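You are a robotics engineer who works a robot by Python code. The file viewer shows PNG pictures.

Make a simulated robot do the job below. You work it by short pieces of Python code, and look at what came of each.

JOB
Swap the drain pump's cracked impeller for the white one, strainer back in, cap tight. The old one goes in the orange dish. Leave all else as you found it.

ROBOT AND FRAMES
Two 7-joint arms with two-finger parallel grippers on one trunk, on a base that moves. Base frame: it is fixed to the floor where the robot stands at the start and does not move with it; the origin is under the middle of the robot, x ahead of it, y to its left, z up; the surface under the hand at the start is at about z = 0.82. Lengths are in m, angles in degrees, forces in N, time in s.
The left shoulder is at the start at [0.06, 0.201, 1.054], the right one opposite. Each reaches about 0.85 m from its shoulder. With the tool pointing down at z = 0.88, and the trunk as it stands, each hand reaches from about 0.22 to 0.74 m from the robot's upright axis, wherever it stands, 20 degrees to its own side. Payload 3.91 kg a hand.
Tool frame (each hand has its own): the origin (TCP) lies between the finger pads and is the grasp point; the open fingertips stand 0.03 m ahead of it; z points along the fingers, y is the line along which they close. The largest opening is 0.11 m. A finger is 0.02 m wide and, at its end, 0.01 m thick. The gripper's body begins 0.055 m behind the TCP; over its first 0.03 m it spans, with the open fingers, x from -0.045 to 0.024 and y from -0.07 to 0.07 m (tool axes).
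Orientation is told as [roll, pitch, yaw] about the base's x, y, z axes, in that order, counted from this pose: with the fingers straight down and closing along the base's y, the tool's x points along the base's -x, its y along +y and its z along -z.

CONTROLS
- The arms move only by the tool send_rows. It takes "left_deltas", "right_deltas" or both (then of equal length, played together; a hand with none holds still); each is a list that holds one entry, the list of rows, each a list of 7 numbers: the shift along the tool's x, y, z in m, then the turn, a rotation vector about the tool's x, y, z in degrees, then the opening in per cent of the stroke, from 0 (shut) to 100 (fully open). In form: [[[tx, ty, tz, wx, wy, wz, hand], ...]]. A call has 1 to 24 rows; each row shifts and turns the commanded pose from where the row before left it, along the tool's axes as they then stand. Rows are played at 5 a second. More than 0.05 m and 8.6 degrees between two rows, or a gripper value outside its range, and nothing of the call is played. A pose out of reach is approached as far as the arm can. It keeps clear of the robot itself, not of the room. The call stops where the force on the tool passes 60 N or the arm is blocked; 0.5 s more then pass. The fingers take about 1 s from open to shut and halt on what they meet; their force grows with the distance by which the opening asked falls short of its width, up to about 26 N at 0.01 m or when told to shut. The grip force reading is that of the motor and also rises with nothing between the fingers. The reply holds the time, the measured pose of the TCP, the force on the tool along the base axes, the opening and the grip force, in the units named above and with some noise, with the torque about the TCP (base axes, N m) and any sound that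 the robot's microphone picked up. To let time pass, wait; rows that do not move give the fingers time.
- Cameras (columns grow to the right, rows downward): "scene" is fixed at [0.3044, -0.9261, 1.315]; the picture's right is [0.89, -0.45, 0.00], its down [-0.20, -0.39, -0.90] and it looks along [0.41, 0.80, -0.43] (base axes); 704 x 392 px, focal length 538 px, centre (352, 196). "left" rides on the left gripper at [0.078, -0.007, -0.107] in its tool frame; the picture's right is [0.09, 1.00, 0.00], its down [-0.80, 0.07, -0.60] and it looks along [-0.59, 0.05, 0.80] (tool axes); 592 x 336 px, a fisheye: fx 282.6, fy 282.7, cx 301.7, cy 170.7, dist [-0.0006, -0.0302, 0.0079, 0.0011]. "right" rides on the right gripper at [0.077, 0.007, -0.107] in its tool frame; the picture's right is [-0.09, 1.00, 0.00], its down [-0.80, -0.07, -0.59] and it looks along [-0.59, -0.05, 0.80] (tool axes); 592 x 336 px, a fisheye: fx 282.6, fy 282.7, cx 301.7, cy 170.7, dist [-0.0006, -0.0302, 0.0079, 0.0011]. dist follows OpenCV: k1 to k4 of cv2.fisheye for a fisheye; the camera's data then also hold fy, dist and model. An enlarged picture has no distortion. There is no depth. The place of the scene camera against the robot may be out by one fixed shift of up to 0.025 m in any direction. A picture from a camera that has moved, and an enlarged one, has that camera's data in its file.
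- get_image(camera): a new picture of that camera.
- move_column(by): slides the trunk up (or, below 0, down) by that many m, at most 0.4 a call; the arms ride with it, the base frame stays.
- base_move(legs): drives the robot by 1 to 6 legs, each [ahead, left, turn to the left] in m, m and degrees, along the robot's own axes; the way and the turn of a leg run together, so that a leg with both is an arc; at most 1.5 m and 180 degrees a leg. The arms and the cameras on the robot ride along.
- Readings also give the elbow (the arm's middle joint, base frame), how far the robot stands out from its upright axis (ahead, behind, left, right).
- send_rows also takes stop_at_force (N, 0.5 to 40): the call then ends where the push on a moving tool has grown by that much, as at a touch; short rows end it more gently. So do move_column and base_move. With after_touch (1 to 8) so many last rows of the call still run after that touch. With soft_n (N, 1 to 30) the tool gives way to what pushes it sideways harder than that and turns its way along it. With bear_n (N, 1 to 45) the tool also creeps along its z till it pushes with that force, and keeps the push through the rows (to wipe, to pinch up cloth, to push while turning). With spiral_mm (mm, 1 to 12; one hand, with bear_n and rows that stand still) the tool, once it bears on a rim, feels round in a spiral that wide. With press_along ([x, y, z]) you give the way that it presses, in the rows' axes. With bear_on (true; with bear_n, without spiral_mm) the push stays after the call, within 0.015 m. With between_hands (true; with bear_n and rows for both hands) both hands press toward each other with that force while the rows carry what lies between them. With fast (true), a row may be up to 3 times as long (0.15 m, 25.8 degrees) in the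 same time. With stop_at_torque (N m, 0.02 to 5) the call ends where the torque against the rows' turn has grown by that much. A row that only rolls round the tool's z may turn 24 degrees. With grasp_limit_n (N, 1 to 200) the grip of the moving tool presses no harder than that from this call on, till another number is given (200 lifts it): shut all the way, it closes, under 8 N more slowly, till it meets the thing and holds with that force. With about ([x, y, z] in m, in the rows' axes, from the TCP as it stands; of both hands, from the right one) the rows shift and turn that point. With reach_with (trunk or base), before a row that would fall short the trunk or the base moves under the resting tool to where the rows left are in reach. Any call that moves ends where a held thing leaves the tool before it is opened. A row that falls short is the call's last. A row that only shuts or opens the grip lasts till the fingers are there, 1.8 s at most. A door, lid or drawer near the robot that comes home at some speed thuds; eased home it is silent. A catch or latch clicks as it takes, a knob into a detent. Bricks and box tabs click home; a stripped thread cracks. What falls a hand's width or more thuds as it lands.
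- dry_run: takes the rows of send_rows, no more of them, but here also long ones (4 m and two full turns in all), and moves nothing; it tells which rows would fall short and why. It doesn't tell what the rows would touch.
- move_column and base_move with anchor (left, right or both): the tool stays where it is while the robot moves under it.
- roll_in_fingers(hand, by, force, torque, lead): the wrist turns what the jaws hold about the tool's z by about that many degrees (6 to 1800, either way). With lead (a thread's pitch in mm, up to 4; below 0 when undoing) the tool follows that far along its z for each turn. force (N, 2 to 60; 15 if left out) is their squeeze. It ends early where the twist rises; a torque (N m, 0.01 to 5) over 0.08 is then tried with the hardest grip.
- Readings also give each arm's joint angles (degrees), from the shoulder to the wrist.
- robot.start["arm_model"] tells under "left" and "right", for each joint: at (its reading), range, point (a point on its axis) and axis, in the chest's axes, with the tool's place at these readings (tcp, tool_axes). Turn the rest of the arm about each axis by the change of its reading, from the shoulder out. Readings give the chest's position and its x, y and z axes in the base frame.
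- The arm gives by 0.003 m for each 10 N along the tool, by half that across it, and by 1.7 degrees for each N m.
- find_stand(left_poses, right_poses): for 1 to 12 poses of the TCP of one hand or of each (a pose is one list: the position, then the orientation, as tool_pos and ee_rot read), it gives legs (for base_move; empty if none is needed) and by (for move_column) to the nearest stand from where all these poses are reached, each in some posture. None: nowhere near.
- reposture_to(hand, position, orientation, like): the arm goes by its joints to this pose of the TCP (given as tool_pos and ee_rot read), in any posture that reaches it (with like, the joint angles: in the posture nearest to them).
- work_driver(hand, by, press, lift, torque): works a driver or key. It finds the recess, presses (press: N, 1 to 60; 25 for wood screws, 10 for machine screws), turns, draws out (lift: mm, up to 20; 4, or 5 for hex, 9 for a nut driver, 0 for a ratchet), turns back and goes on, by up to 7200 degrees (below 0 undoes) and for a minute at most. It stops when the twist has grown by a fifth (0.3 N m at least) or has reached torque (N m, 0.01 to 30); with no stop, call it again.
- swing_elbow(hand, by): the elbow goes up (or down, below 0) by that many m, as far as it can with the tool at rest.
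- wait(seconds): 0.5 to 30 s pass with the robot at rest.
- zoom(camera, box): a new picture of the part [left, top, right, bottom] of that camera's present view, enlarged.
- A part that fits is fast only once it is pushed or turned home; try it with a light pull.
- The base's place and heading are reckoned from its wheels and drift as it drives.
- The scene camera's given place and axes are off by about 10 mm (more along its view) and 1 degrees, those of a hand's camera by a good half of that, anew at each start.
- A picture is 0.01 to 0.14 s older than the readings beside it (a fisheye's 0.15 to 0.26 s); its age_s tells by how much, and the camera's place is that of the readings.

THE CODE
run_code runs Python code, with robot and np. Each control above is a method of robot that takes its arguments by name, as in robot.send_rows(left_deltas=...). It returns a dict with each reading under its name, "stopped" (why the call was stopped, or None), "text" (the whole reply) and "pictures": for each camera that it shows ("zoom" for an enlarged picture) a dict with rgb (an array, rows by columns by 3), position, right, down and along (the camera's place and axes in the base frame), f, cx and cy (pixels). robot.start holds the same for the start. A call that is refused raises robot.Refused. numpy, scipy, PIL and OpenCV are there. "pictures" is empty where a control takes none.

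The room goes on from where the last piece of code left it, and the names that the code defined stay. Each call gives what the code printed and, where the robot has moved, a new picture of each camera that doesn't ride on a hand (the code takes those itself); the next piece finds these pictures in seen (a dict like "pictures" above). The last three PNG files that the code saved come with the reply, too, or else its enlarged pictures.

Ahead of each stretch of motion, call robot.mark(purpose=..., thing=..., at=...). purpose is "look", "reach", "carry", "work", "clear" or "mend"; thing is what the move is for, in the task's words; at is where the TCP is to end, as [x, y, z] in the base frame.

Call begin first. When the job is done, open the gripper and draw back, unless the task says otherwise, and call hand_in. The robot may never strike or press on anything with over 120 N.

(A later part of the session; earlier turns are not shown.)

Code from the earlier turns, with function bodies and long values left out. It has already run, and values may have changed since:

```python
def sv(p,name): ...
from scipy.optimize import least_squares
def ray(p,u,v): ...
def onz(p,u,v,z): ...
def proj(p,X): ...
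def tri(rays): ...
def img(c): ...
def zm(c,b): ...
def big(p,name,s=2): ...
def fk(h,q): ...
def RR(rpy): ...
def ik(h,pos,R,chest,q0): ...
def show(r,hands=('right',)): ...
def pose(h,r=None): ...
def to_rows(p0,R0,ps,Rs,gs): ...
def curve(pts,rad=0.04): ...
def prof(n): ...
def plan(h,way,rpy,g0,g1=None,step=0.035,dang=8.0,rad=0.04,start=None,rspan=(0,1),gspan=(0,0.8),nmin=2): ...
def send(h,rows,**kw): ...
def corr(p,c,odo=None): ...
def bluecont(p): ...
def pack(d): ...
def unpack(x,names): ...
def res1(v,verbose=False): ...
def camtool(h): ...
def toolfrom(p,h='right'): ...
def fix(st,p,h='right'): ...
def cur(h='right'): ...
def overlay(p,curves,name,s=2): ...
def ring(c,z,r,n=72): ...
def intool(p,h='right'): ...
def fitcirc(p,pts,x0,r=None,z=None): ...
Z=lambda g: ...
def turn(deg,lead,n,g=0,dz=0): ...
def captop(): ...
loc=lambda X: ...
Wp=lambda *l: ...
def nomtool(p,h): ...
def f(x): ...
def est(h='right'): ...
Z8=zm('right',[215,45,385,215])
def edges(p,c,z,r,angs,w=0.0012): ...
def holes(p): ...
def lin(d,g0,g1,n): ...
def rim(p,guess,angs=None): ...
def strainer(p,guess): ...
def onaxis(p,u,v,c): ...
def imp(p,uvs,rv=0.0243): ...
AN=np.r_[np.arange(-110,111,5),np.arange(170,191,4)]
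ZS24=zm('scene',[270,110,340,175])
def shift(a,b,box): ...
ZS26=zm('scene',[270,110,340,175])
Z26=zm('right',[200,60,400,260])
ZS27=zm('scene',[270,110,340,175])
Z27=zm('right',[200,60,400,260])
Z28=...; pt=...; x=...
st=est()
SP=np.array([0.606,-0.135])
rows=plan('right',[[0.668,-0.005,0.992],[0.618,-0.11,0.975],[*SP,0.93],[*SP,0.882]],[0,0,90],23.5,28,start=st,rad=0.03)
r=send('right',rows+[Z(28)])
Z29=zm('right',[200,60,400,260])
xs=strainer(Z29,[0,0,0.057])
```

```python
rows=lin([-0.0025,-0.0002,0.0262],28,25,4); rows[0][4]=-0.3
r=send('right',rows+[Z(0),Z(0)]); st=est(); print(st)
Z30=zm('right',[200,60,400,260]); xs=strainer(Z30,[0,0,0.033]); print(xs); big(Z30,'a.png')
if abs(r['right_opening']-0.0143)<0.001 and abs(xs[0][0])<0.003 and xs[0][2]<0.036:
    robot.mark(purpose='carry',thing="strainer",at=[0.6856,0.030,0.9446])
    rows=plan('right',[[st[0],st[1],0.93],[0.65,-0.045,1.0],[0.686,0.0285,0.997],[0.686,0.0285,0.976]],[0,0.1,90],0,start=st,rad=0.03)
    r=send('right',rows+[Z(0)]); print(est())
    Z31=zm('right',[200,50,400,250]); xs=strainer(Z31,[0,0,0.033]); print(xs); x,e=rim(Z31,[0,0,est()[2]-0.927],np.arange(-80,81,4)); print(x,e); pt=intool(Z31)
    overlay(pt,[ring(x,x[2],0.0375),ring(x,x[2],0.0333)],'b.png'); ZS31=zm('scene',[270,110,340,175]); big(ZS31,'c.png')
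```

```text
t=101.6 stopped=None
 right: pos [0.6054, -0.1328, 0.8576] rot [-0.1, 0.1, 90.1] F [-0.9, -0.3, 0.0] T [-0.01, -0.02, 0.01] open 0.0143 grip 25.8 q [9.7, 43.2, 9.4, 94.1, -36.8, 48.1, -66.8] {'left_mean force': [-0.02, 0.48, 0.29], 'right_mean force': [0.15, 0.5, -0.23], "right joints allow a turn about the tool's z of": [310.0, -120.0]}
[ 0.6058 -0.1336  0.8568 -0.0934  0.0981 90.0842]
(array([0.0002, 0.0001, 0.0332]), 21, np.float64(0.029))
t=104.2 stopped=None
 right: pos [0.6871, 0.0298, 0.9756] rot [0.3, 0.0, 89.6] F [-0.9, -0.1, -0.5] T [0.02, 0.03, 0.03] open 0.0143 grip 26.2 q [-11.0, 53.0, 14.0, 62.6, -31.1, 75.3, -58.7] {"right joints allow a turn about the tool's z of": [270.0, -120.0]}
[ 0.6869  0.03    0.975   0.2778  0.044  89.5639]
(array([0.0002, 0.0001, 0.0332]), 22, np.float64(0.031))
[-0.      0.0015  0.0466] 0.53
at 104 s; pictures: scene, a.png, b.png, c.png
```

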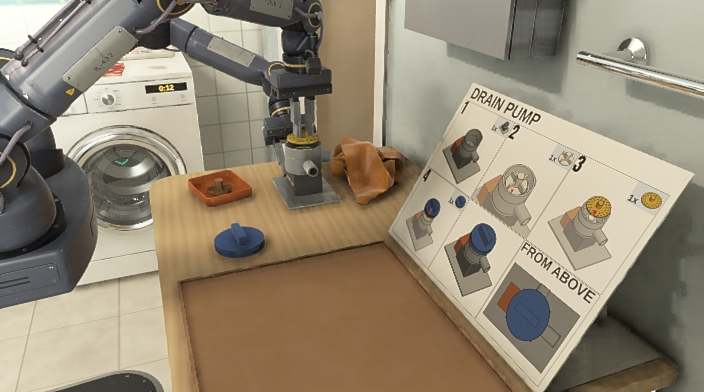

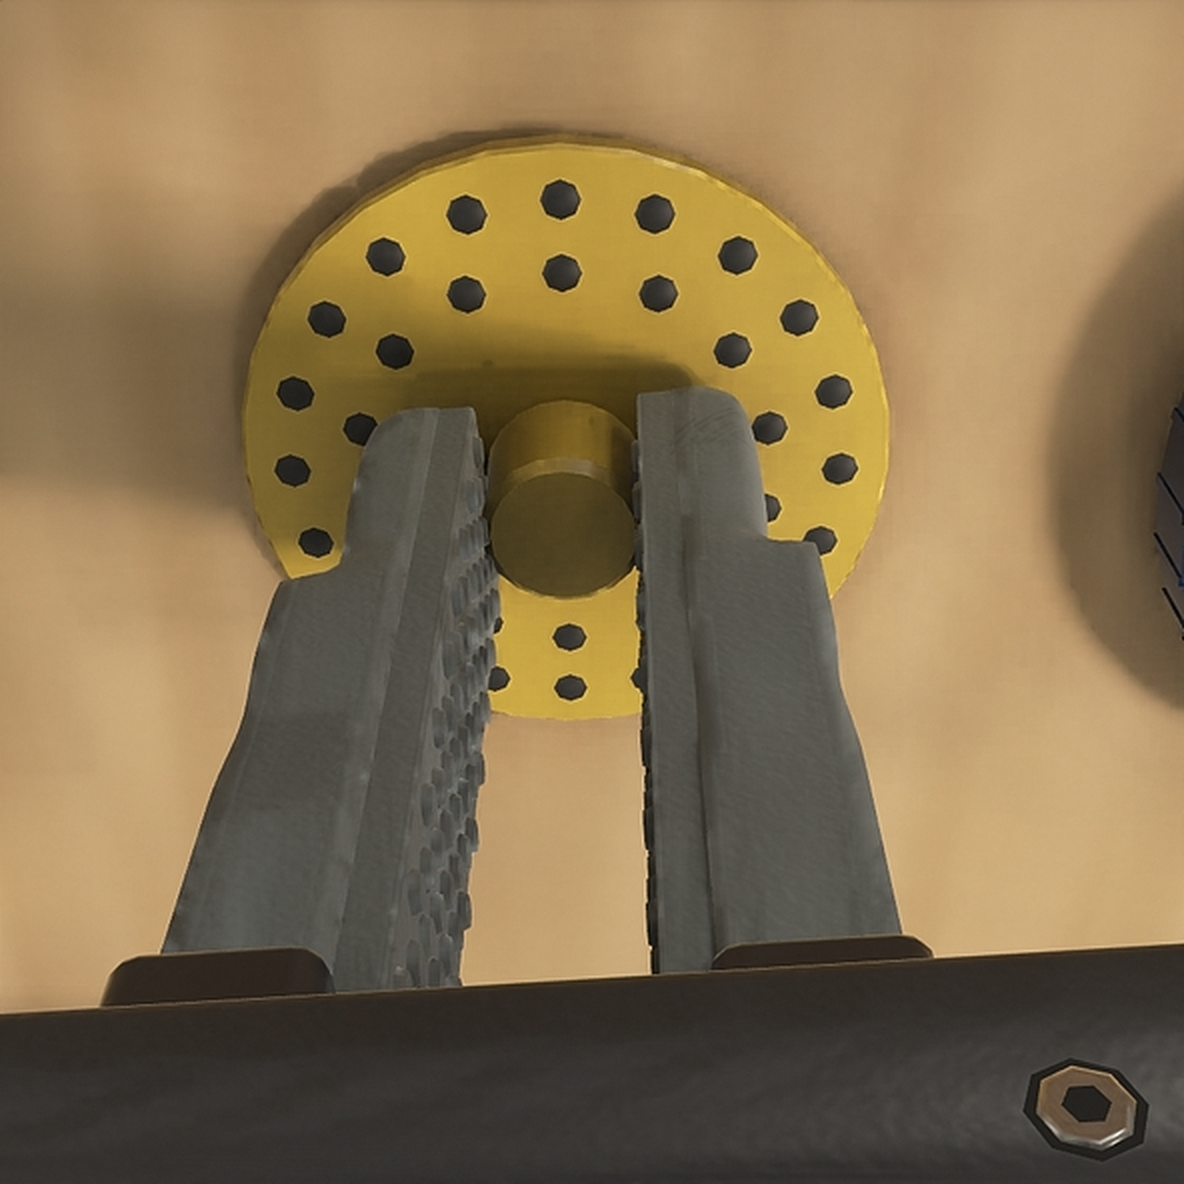

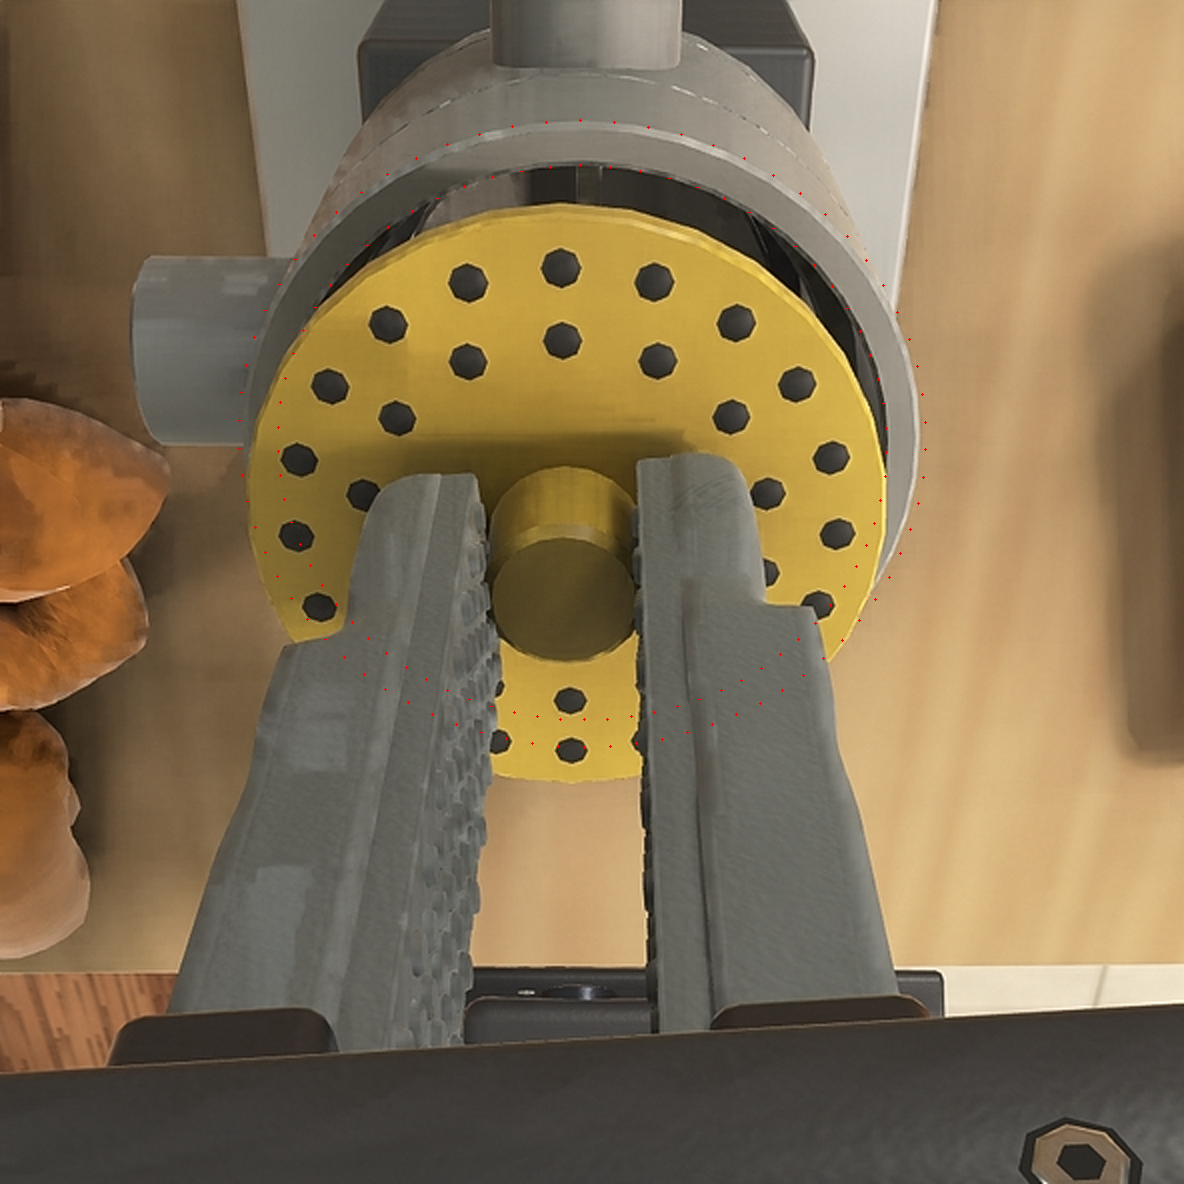

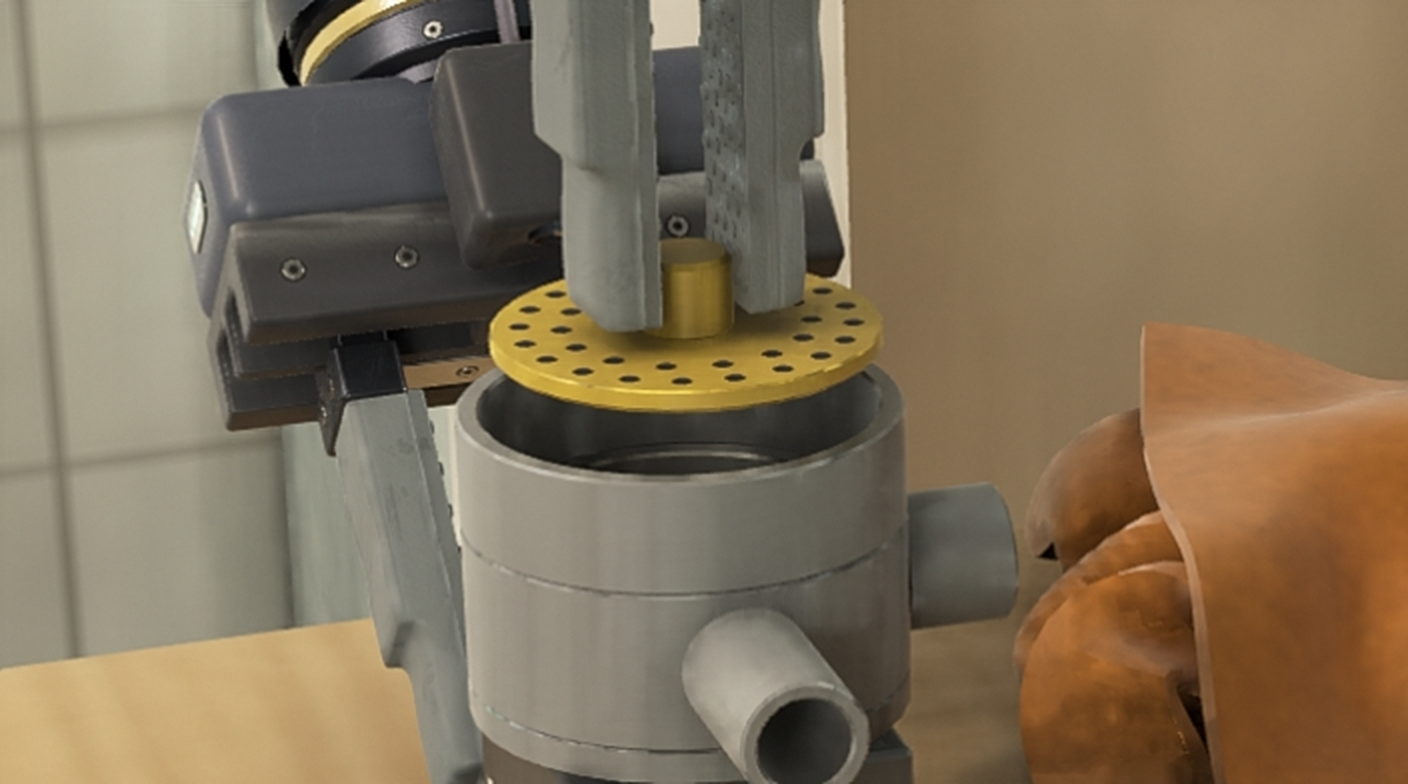

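```python
r=send('right',[[-0.0004,0.001,0.005,0,0,-0.2,0],[0,0.0002,0.004,0,0,0,0],Z(0)]); print(est())
Z32=zm('right',[200,50,400,250]); pt=intool(Z32)
def rim2(p,z,g):
    pt=intool(p); x=np.array([*g,z])
    for w in (0.0015,0.0008):
        eo=edges(pt,x[:2],x[2],0.0375,np.r_[np.arange(-125,-60,3),np.arange(50,120,3)],w); ei=edges(pt,x[:2],x[2],0.0375,np.arange(-50,51,3),0.0006)
        f=lambda y:np.r_[[np.linalg.norm(onz(pt,u,v,y[2])[:2]-y[:2])-0.0373 for u,v in np.r_[eo,ei]],(y[2]-z)*0.5]*1000
        s=least_squares(f,x,loss='soft_l1',f_scale=0.15,x_scale=0.001); x=s.x
    return x,np.std(s.fun).round(2)
x,e=rim2(Z32,est()[2]-0.9268,[0,0]); print(x,e)
overlay(pt,[ring(x,x[2],0.0373),ring(x,x[2],0.0333)],'a.png'); ZS32=zm('scene',[270,110,340,175]); big(ZS32,'b.png')
```

```text
t=104.9 stopped=None
 right: pos [0.6851, 0.0308, 0.9687] rot [0.3, 0.2, 90.0] F [0.9, 0.7, -0.8] T [-0.02, 0.01, 0.01] open 0.0143 grip 25.3 q [-10.8, 53.3, 13.9, 63.4, -31.4, 74.3, -58.8] {"right joints allow a turn about the tool's z of": [270.0, -120.0]}
[ 0.6855  0.0299  0.9686  0.2765  0.1978 89.9468]
[ 0.0003 -0.      0.0411] 0.36
at 105 s; pictures: scene, a.png, b.png
```

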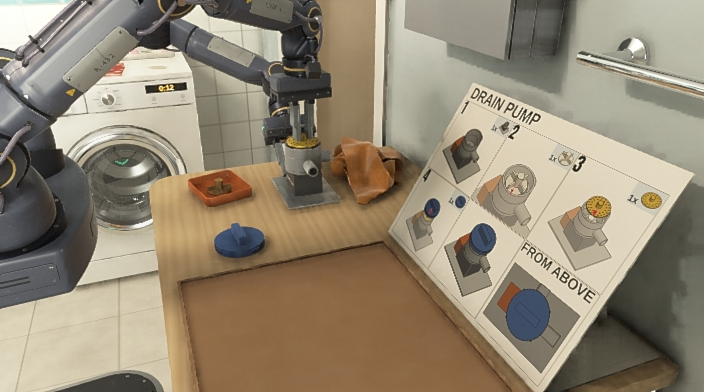

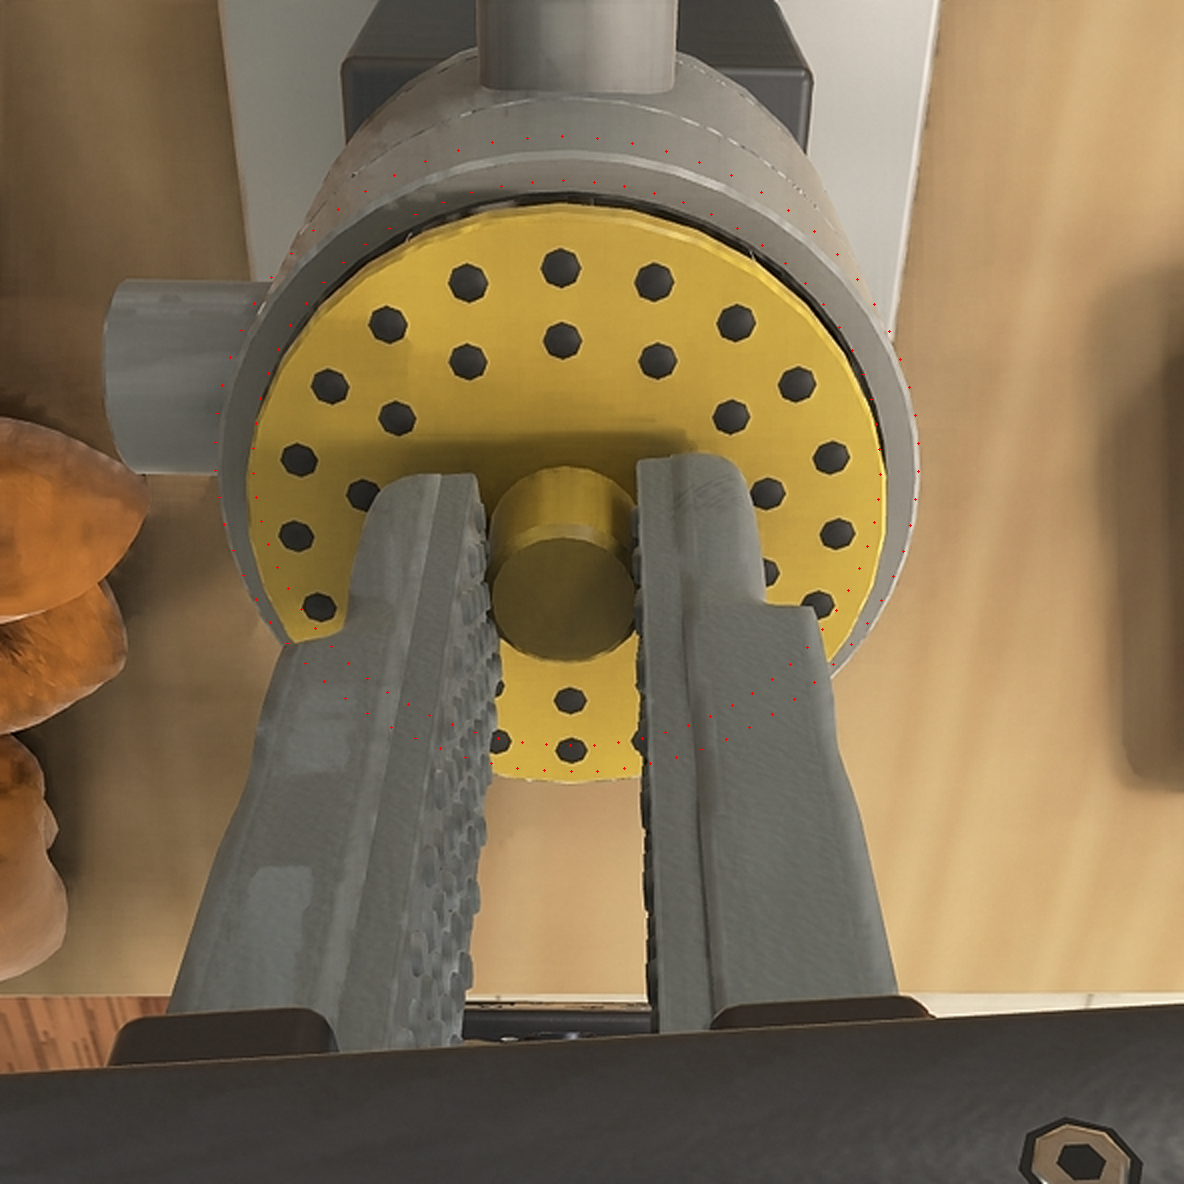

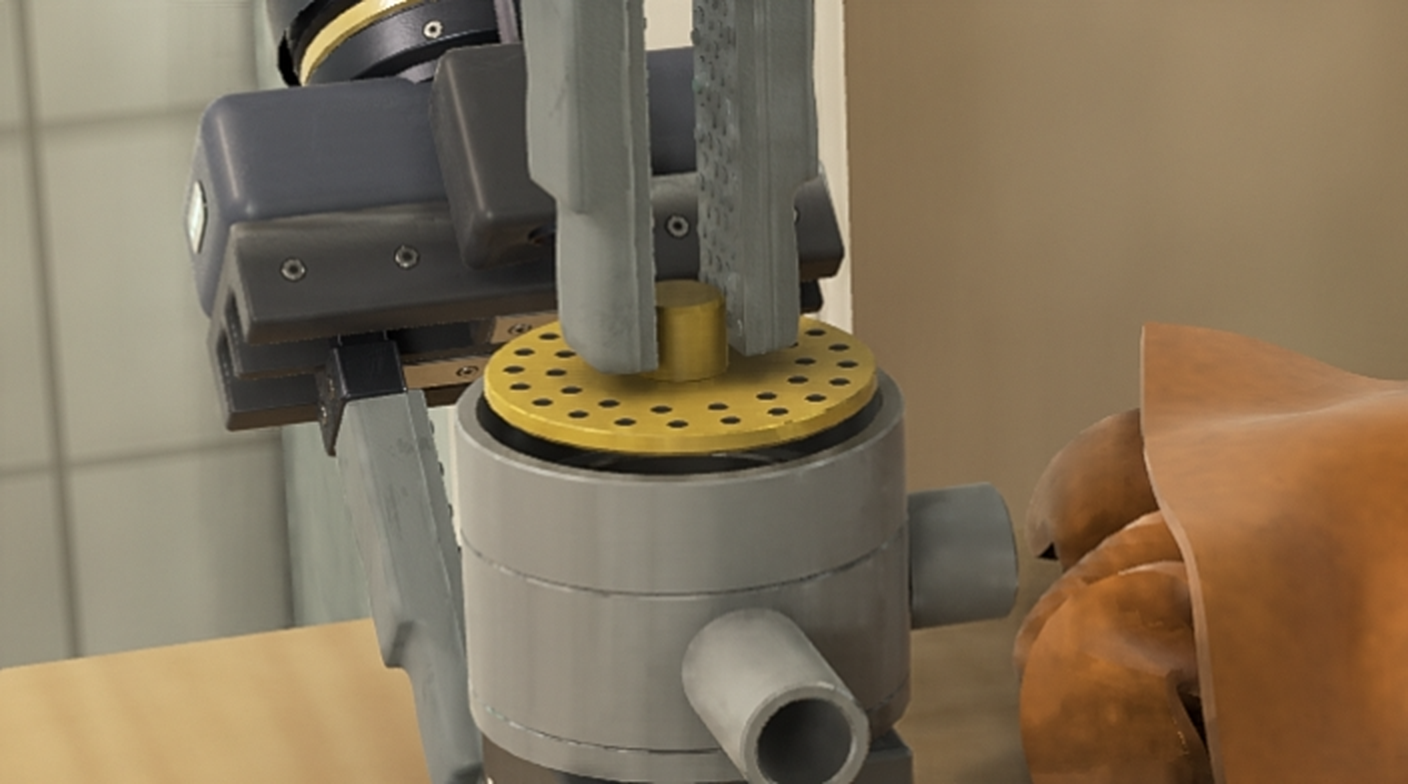

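```python
outer=np.array([(219,470),(232,550),(919,470),(905,555),(870,628),(835,674),(900,365),(565,150),(700,174),(430,175)])/2
for z in (0.040,0.041): print(fitcirc(pt,outer,[0,0,z,0.0373],z=z))
xo,_=fitcirc(pt,outer,[0,0,0.0403,0.0373],z=0.0403); d=xo[:2]-[0.0002,0.0001]; print(d)
r=send('right',[[float(d[0]),float(d[1]),0.001,0,0,0,0]]+[[0,0,0.002,0,0,0,0]]*3+[[0,0,0.004,0,0,0,0]]*3+[[0,0,0.002,0,0,0,0]]*5,stop_at_force=4); print(est())
Z33=zm('right',[200,60,400,260]); xs=strainer(Z33,[0,0,0.033]); print(xs); x,e=rim(Z33,[0,0,est()[2]-0.9275],AN); print(x,e,'depth',xs[0][2]-x[2]); pt=intool(Z33)
overlay(pt,[ring(x,x[2],0.0375),ring(x,x[2],0.0333)],'a.png'); ZS33=zm('scene',[270,120,340,185]); big(ZS33,'b.png')
```

```text
(array([-0.0003,  0.0001,  0.04  ,  0.037 ]), np.float64(0.063))
(array([-0.0009,  0.0001,  0.041 ,  0.0373]), np.float64(0.064))
[-0.0007  0.    ]
t=107.8 stopped=stopped in row 12 (right hand): the force on the tool changed by as much as was asked; the commanded pose now lies on the row's line, as far along as the tool got
 right: pos [0.6861, 0.0303, 0.9453] rot [0.2, 0.1, 90.1] F [0.5, 0.4, -0.3] T [0.03, -0.01, -0.02] open 0.0143 grip 25.8 q [-10.1, 54.8, 13.4, 64.9, -31.8, 71.3, -58.4] {"right joints allow a turn about the tool's z of": [270.0, -120.0], 'stopped in row 12 (right hand)': "the force on the tool changed by as much as was asked; the commanded pose now lies on the row's line, as far along as the tool got"}
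[ 0.6857  0.0301  0.9453  0.1797  0.1084 90.0511]
(array([0.0004, 0.0002, 0.0328]), 6, np.float64(0.007))
[-0.0002  0.0006  0.0168] 0.32 depth 0.015992418237404556
at 108 s; pictures: scene, a.png, b.png
```

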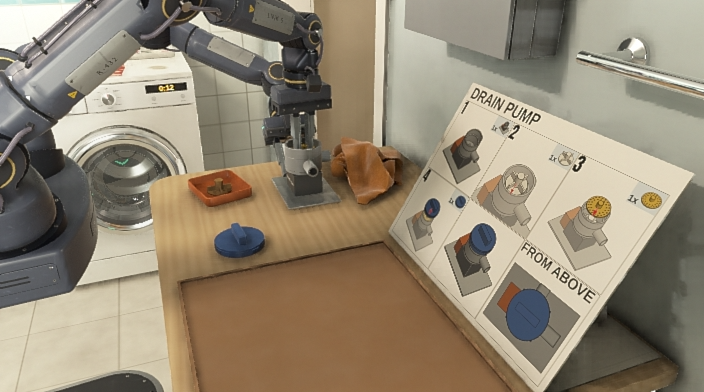

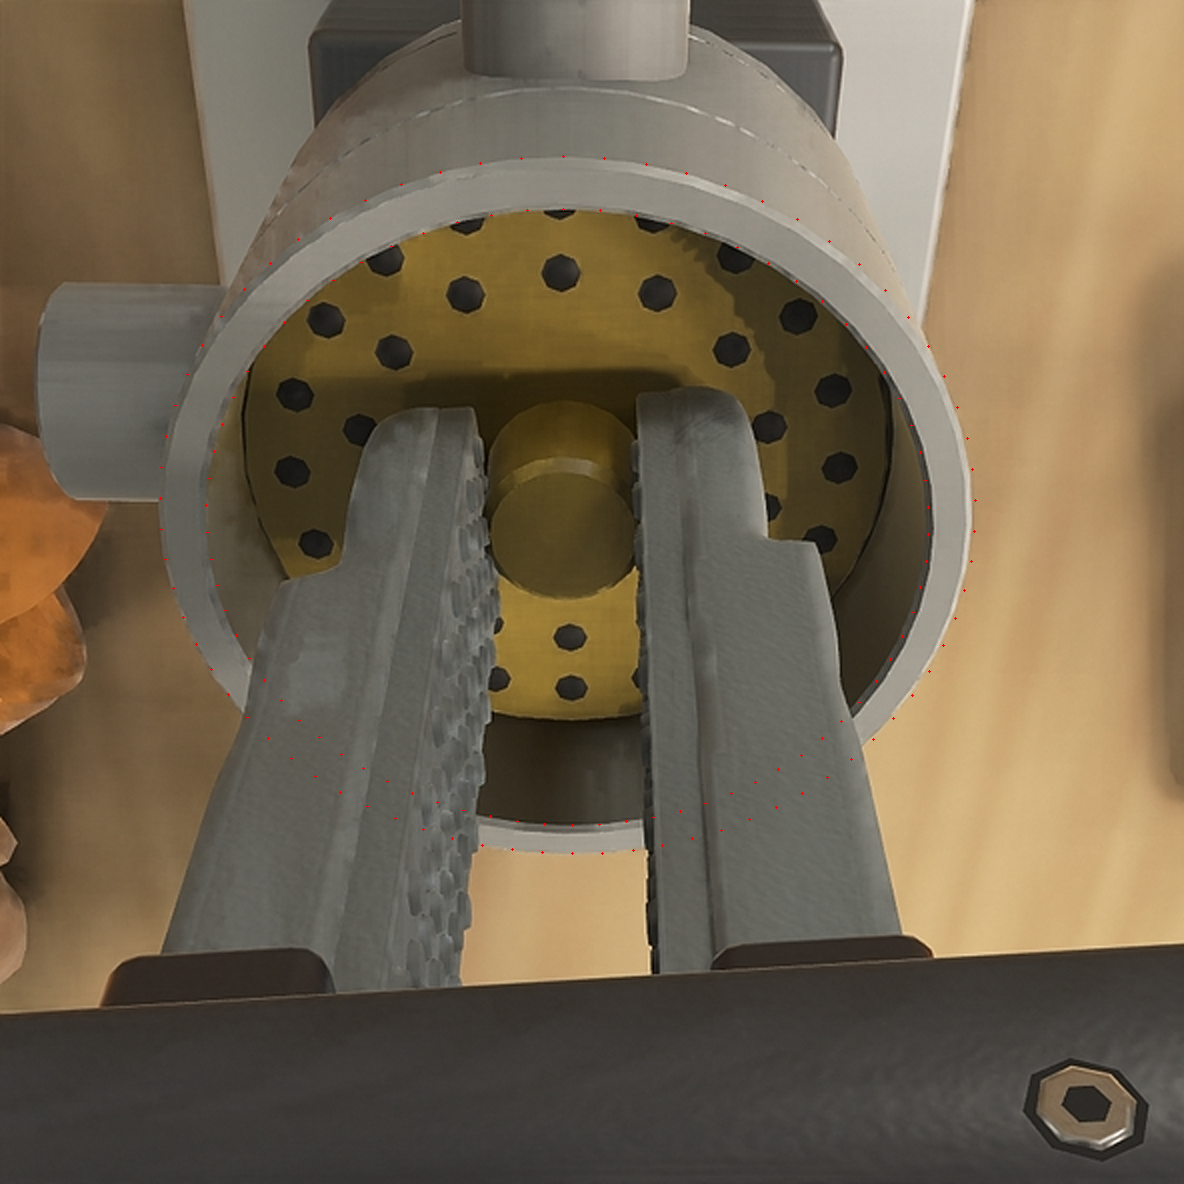

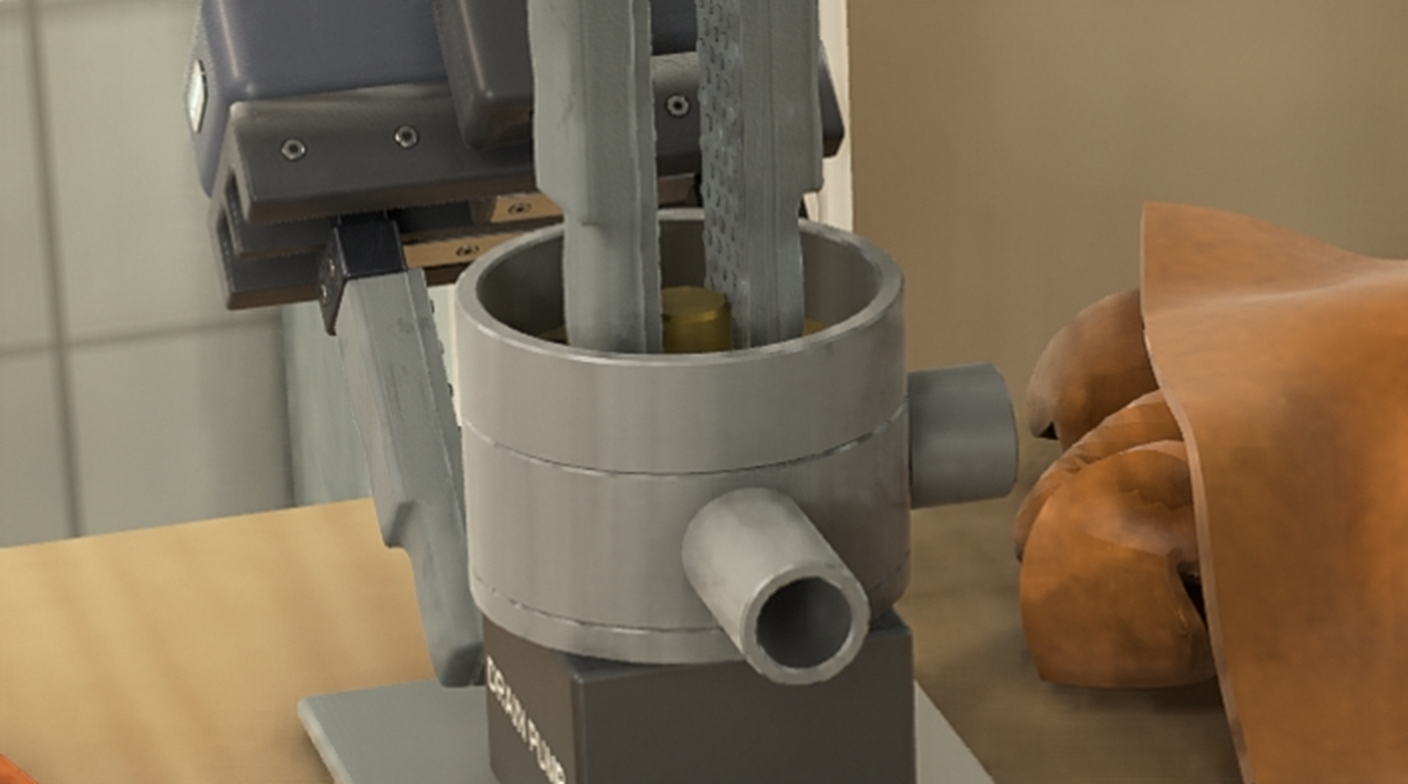

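```python
st=est()
robot.mark(purpose='clear',thing="strainer",at=[0.6857,0.030,0.98])
r=send('right',[Z(26)])
CP=np.array([0.501,-0.1258])
robot.mark(purpose='reach',thing="drain pump's cap",at=[*map(float,CP),0.866])
rows=plan('right',[[st[0],st[1],1.005],[0.54,-0.093,0.98],[*CP,0.94],[*CP,0.893]],[0,0,90],26,30,start=st,rad=0.03,gspan=(0.3,0.6))
r=send('right',rows+[Z(30)]); print(est())
Z34=zm('right',[200,50,400,250]); big(Z34,'a.png'); ZS34=zm('scene',[270,120,340,185]); big(ZS34,'b.png')
def capfit(p,g):
    pt=intool(p); c=bluecont(p)[::12]; x=np.array(g,float)
    for tol in (0.004,0.0015,0.0007):
        X=np.array([onz(pt,u,v,x[2]) for u,v in c]); d=X[:,:2]-x[:2]; k=(abs(np.linalg.norm(d,axis=1)-0.0426)<tol)&(d[:,0]<0.024)
        y,e=fitcirc(pt,c[k],[*x,0.0426],r=0.0426); x=y[:3]
    return x,e,int(k.sum())
xc=capfit(Z34,[0,0,est()[2]-0.834]); print(xc)
```

```text
t=108.3 stopped=None
 right: pos [0.6858, 0.0298, 0.9455] rot [0.3, 0.1, 90.1] F [0.6, -0.8, -0.2] T [0.02, 0.0, 0.01] open 0.0293 grip 0.1 q [-10.1, 54.7, 13.4, 64.9, -31.8, 71.3, -58.4] {'left_mean force': [-0.53, -1.26, -0.16], 'right_mean force': [-0.07, 0.52, -0.21], "right joints allow a turn about the tool's z of": [270.0, -120.0]}
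t=111.5 stopped=None
 right: pos [0.5006, -0.1265, 0.8918] rot [0.1, 0.1, 90.0] F [-0.2, -0.2, 0.7] T [0.0, 0.07, -0.03] open 0.0331 grip 0.2 q [7.5, 27.1, 8.0, 116.7, -36.6, 42.4, -61.8] {"right joints allow a turn about the tool's z of": [320.0, -130.0]}
[ 0.5006 -0.1266  0.892   0.109   0.0754 89.9971]
(array([-0.0008, -0.0003,  0.0591]), np.float64(0.116), 172)
at 111 s; pictures: scene, a.png, b.png
```

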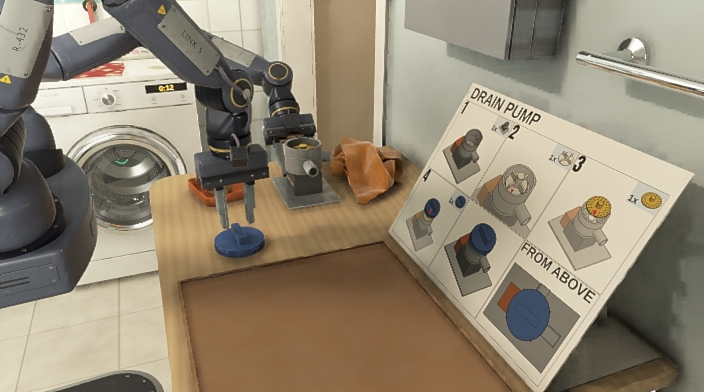

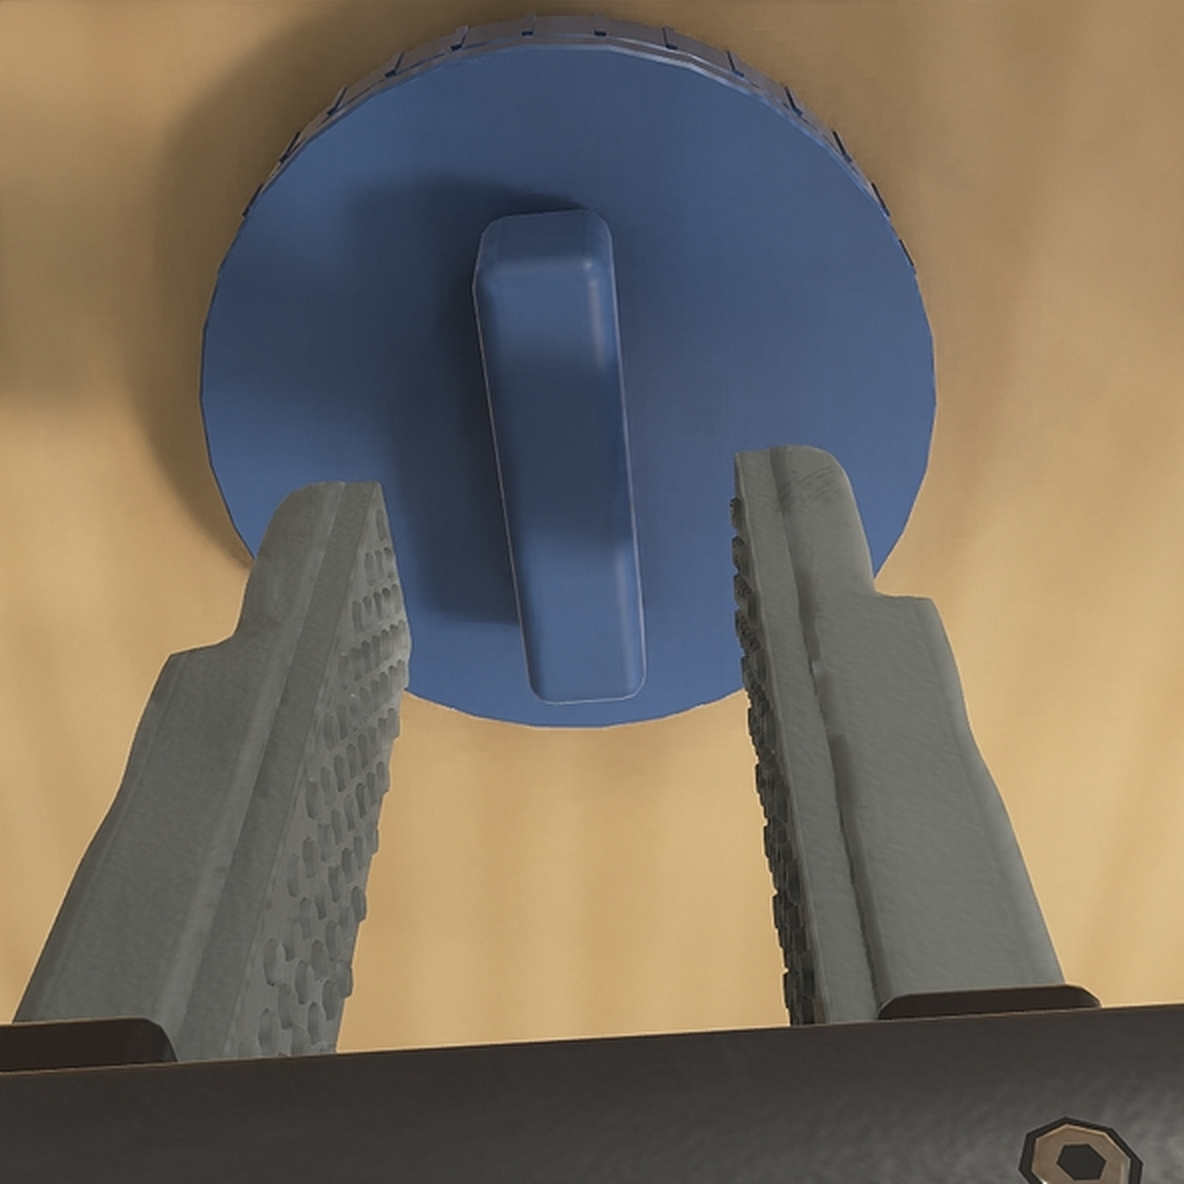

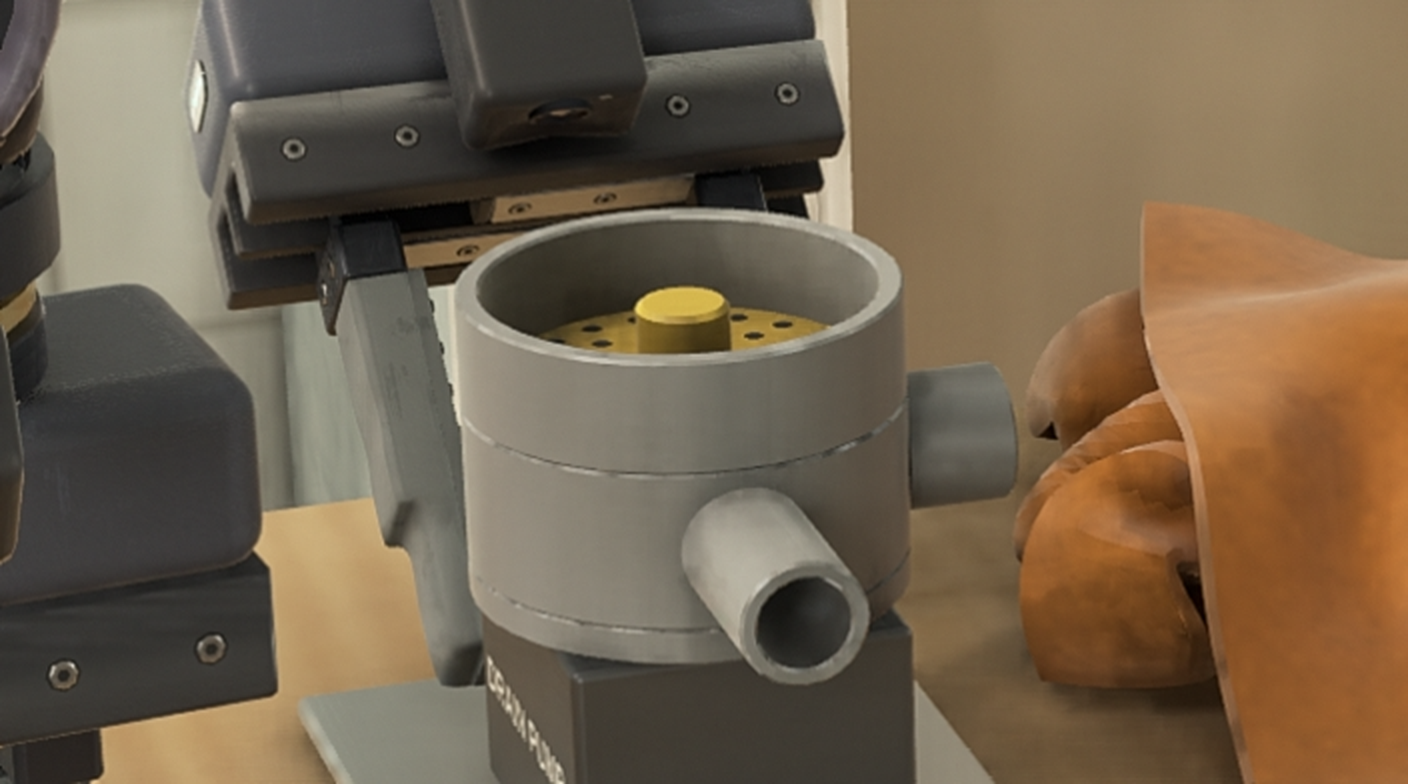

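```python
r=send('right',lin([-0.0006,-0.0002,0.0258],30,25,4)+[Z(0),Z(0)]); st=est(); print(st)
Z35=zm('right',[200,60,400,260]); xc=capfit(Z35,[0,0,0.033]); print(xc)
if abs(r['right_opening']-0.013)<0.001 and abs(xc[0][0])<0.002 and xc[0][2]<0.036:
    robot.mark(purpose='carry',thing="drain pump's cap",at=[0.6855,0.0305,0.97])
    rows=plan('right',[[st[0],st[1],0.94],[0.635,-0.012,1.012],[0.6855,0.030,1.008],[0.6855,0.030,0.984]],[0,0,90],0,start=st,rad=0.03)
    r=send('right',rows+[Z(0)]); print(est())
    Z36=zm('right',[190,20,410,240]); xc=capfit(Z36,[0,0,0.033]); print(xc); big(Z36,'a.png')
    ZS36=zm('scene',[270,110,340,175]); big(ZS36,'b.png')
```

```text
t=113.5 stopped=None
 right: pos [0.5006, -0.126, 0.8666] rot [0.0, -0.4, 90.0] F [0.4, 0.4, 0.1] T [0.01, 0.01, -0.04] open 0.0129 grip 26.3 q [7.8, 30.8, 6.2, 117.3, -39.2, 37.9, -60.1] {'left_mean force': [0.06, 0.46, -0.36], 'right_mean force': [-0.25, 0.05, 0.03], "right joints allow a turn about the tool's z of": [320.0, -130.0]}
[ 0.501  -0.1265  0.8663  0.0061 -0.3428 90.0209]
(array([-0.0008,  0.0001,  0.033 ]), np.float64(0.116), 175)
t=116.3 stopped=None
 right: pos [0.6865, 0.0315, 0.9848] rot [0.2, 0.0, 90.1] F [0.5, 0.8, 0.3] T [0.01, 0.0, -0.01] open 0.0129 grip 25.7 q [-11.7, 52.5, 13.6, 62.1, -30.5, 76.2, -59.2] {"right joints allow a turn about the tool's z of": [270.0, -120.0]}
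[ 0.6861  0.0313  0.9839  0.2026  0.0637 90.049 ]
(array([-0.0008,  0.0001,  0.033 ]), np.float64(0.121), 148)
at 116 s; pictures: scene, a.png, b.png
```

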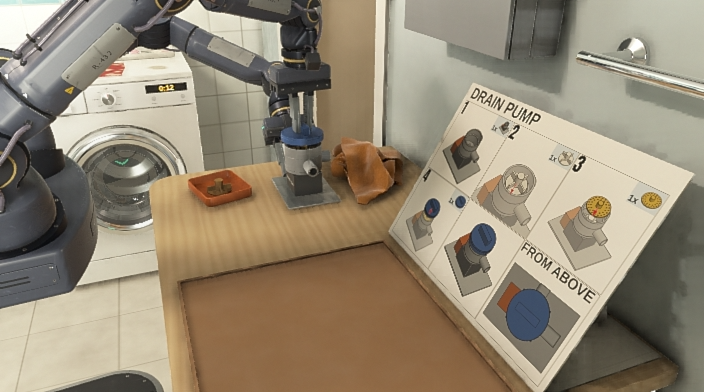

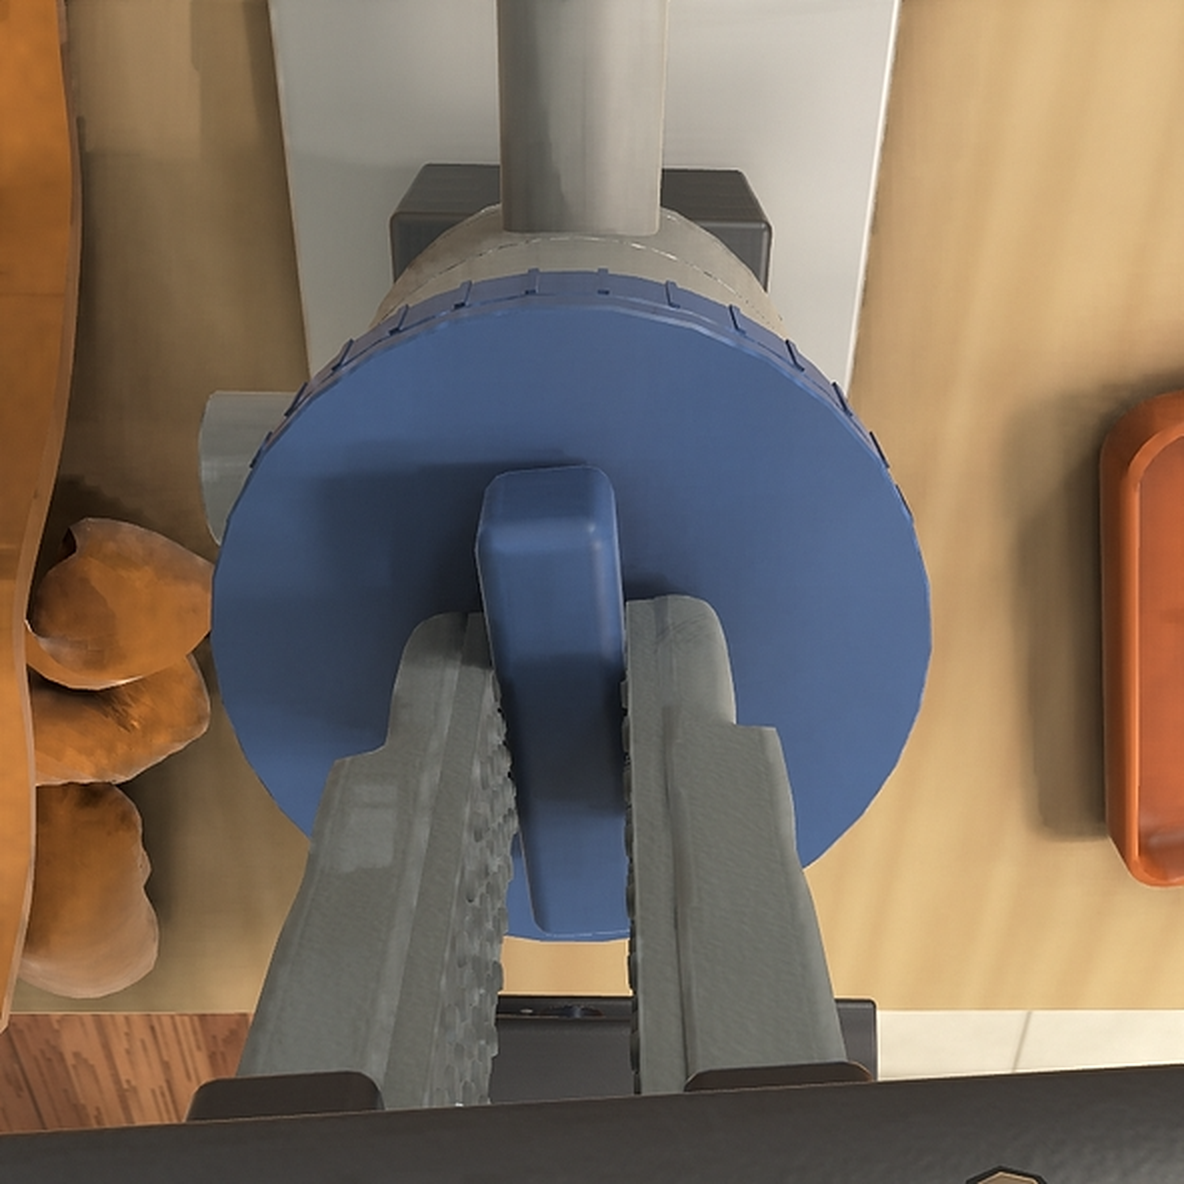

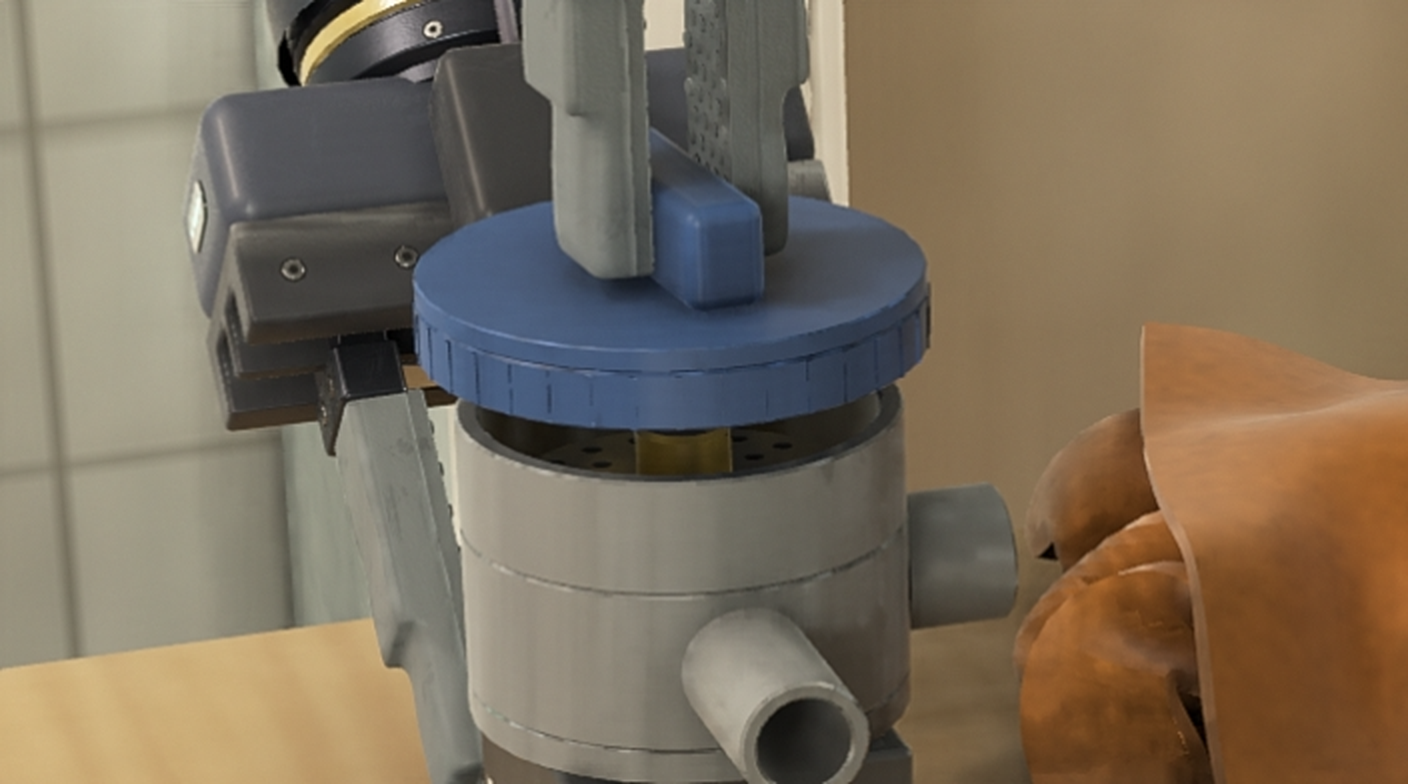

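```python
def boxaxis(p,a,b,ztcp):
    pt=intool(p); z=ztcp-0.8726; A=onz(pt,a[0]/2,a[1]/2,z);B=onz(pt,b[0]/2,b[1]/2,z); u=(B-A)/np.linalg.norm(B-A); return (A+B)[:2]/2+0.0335*np.array([-u[1],u[0]]),np.linalg.norm(B-A)
print('now',boxaxis(Z36,(391,217),(773,224),0.9839))
print('ref Z28',boxaxis(Z28,(261,70),(876,82),0.9275+0.0516),'rim -0.0005 -0.0005')
print('ref Z33',boxaxis(Z33,(309,38),(841,46),0.9275+0.0168),'rim -0.0002 0.0006')
print('ref Z8',boxaxis(Z8,(308,44),(835,54),0.9275+0.0574),'rim 0.0013 0.0001')
```

```text
now (array([0.0005, 0.0002]), np.float64(0.058448287159579296))
ref Z28 (array([-0.0015, -0.0006]), np.float64(0.05892238282093646)) rim -0.0005 -0.0005
ref Z33 (array([-0.0015,  0.0001]), np.float64(0.05837373640278689)) rim -0.0002 0.0006
ref Z8 (array([ 0.0002, -0.0005]), np.float64(0.05877370417799803)) rim 0.0013 0.0001
at 116 s; pictures: none, as the robot has not moved
```

```python
r=send('right',[[0.0016,0.0002,0.002,0,0,0,0],[0.0006,0,0.003,0,0,0,0],[0,0,0.003,0,0,0,0]]+[[0,0,0.0015,0,0,0,0]]*9,stop_at_force=4); print(est(),captop()[0])
Z37=zm('right',[190,20,410,240]); print(capfit(Z37,[0,0,0.033])); big(Z37,'a.png')
ZS37=zm('scene',[270,110,340,175]); big(ZS37,'b.png')
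print(robot.dry_run(right_deltas=[turn(255,0.003,15)])['text'])
```

```text
t=118.2 stopped=stopped in row 7 (right hand): the force on the tool changed by as much as was asked; the commanded pose now lies on the row's line, as far along as the tool got
 right: pos [0.6856, 0.0301, 0.9762] rot [0.2, 0.0, 90.1] F [-0.1, -0.5, 0.8] T [-0.01, 0.02, 0.01] open 0.0129 grip 26.4 q [-11.2, 52.8, 13.4, 63.0, -30.7, 74.9, -59.2] {"right joints allow a turn about the tool's z of": [270.0, -120.0], 'stopped in row 7 (right hand)': "the force on the tool changed by as much as was asked; the commanded pose now lies on the row's line, as far along as the tool got"}
[ 0.6858  0.0299  0.9749  0.17    0.0234 90.012 ] 151.7473309608541
(array([-0.0008,  0.0001,  0.033 ]), np.float64(0.132), 149)
every row is in reach
at 118 s; pictures: scene, a.png, b.png
```

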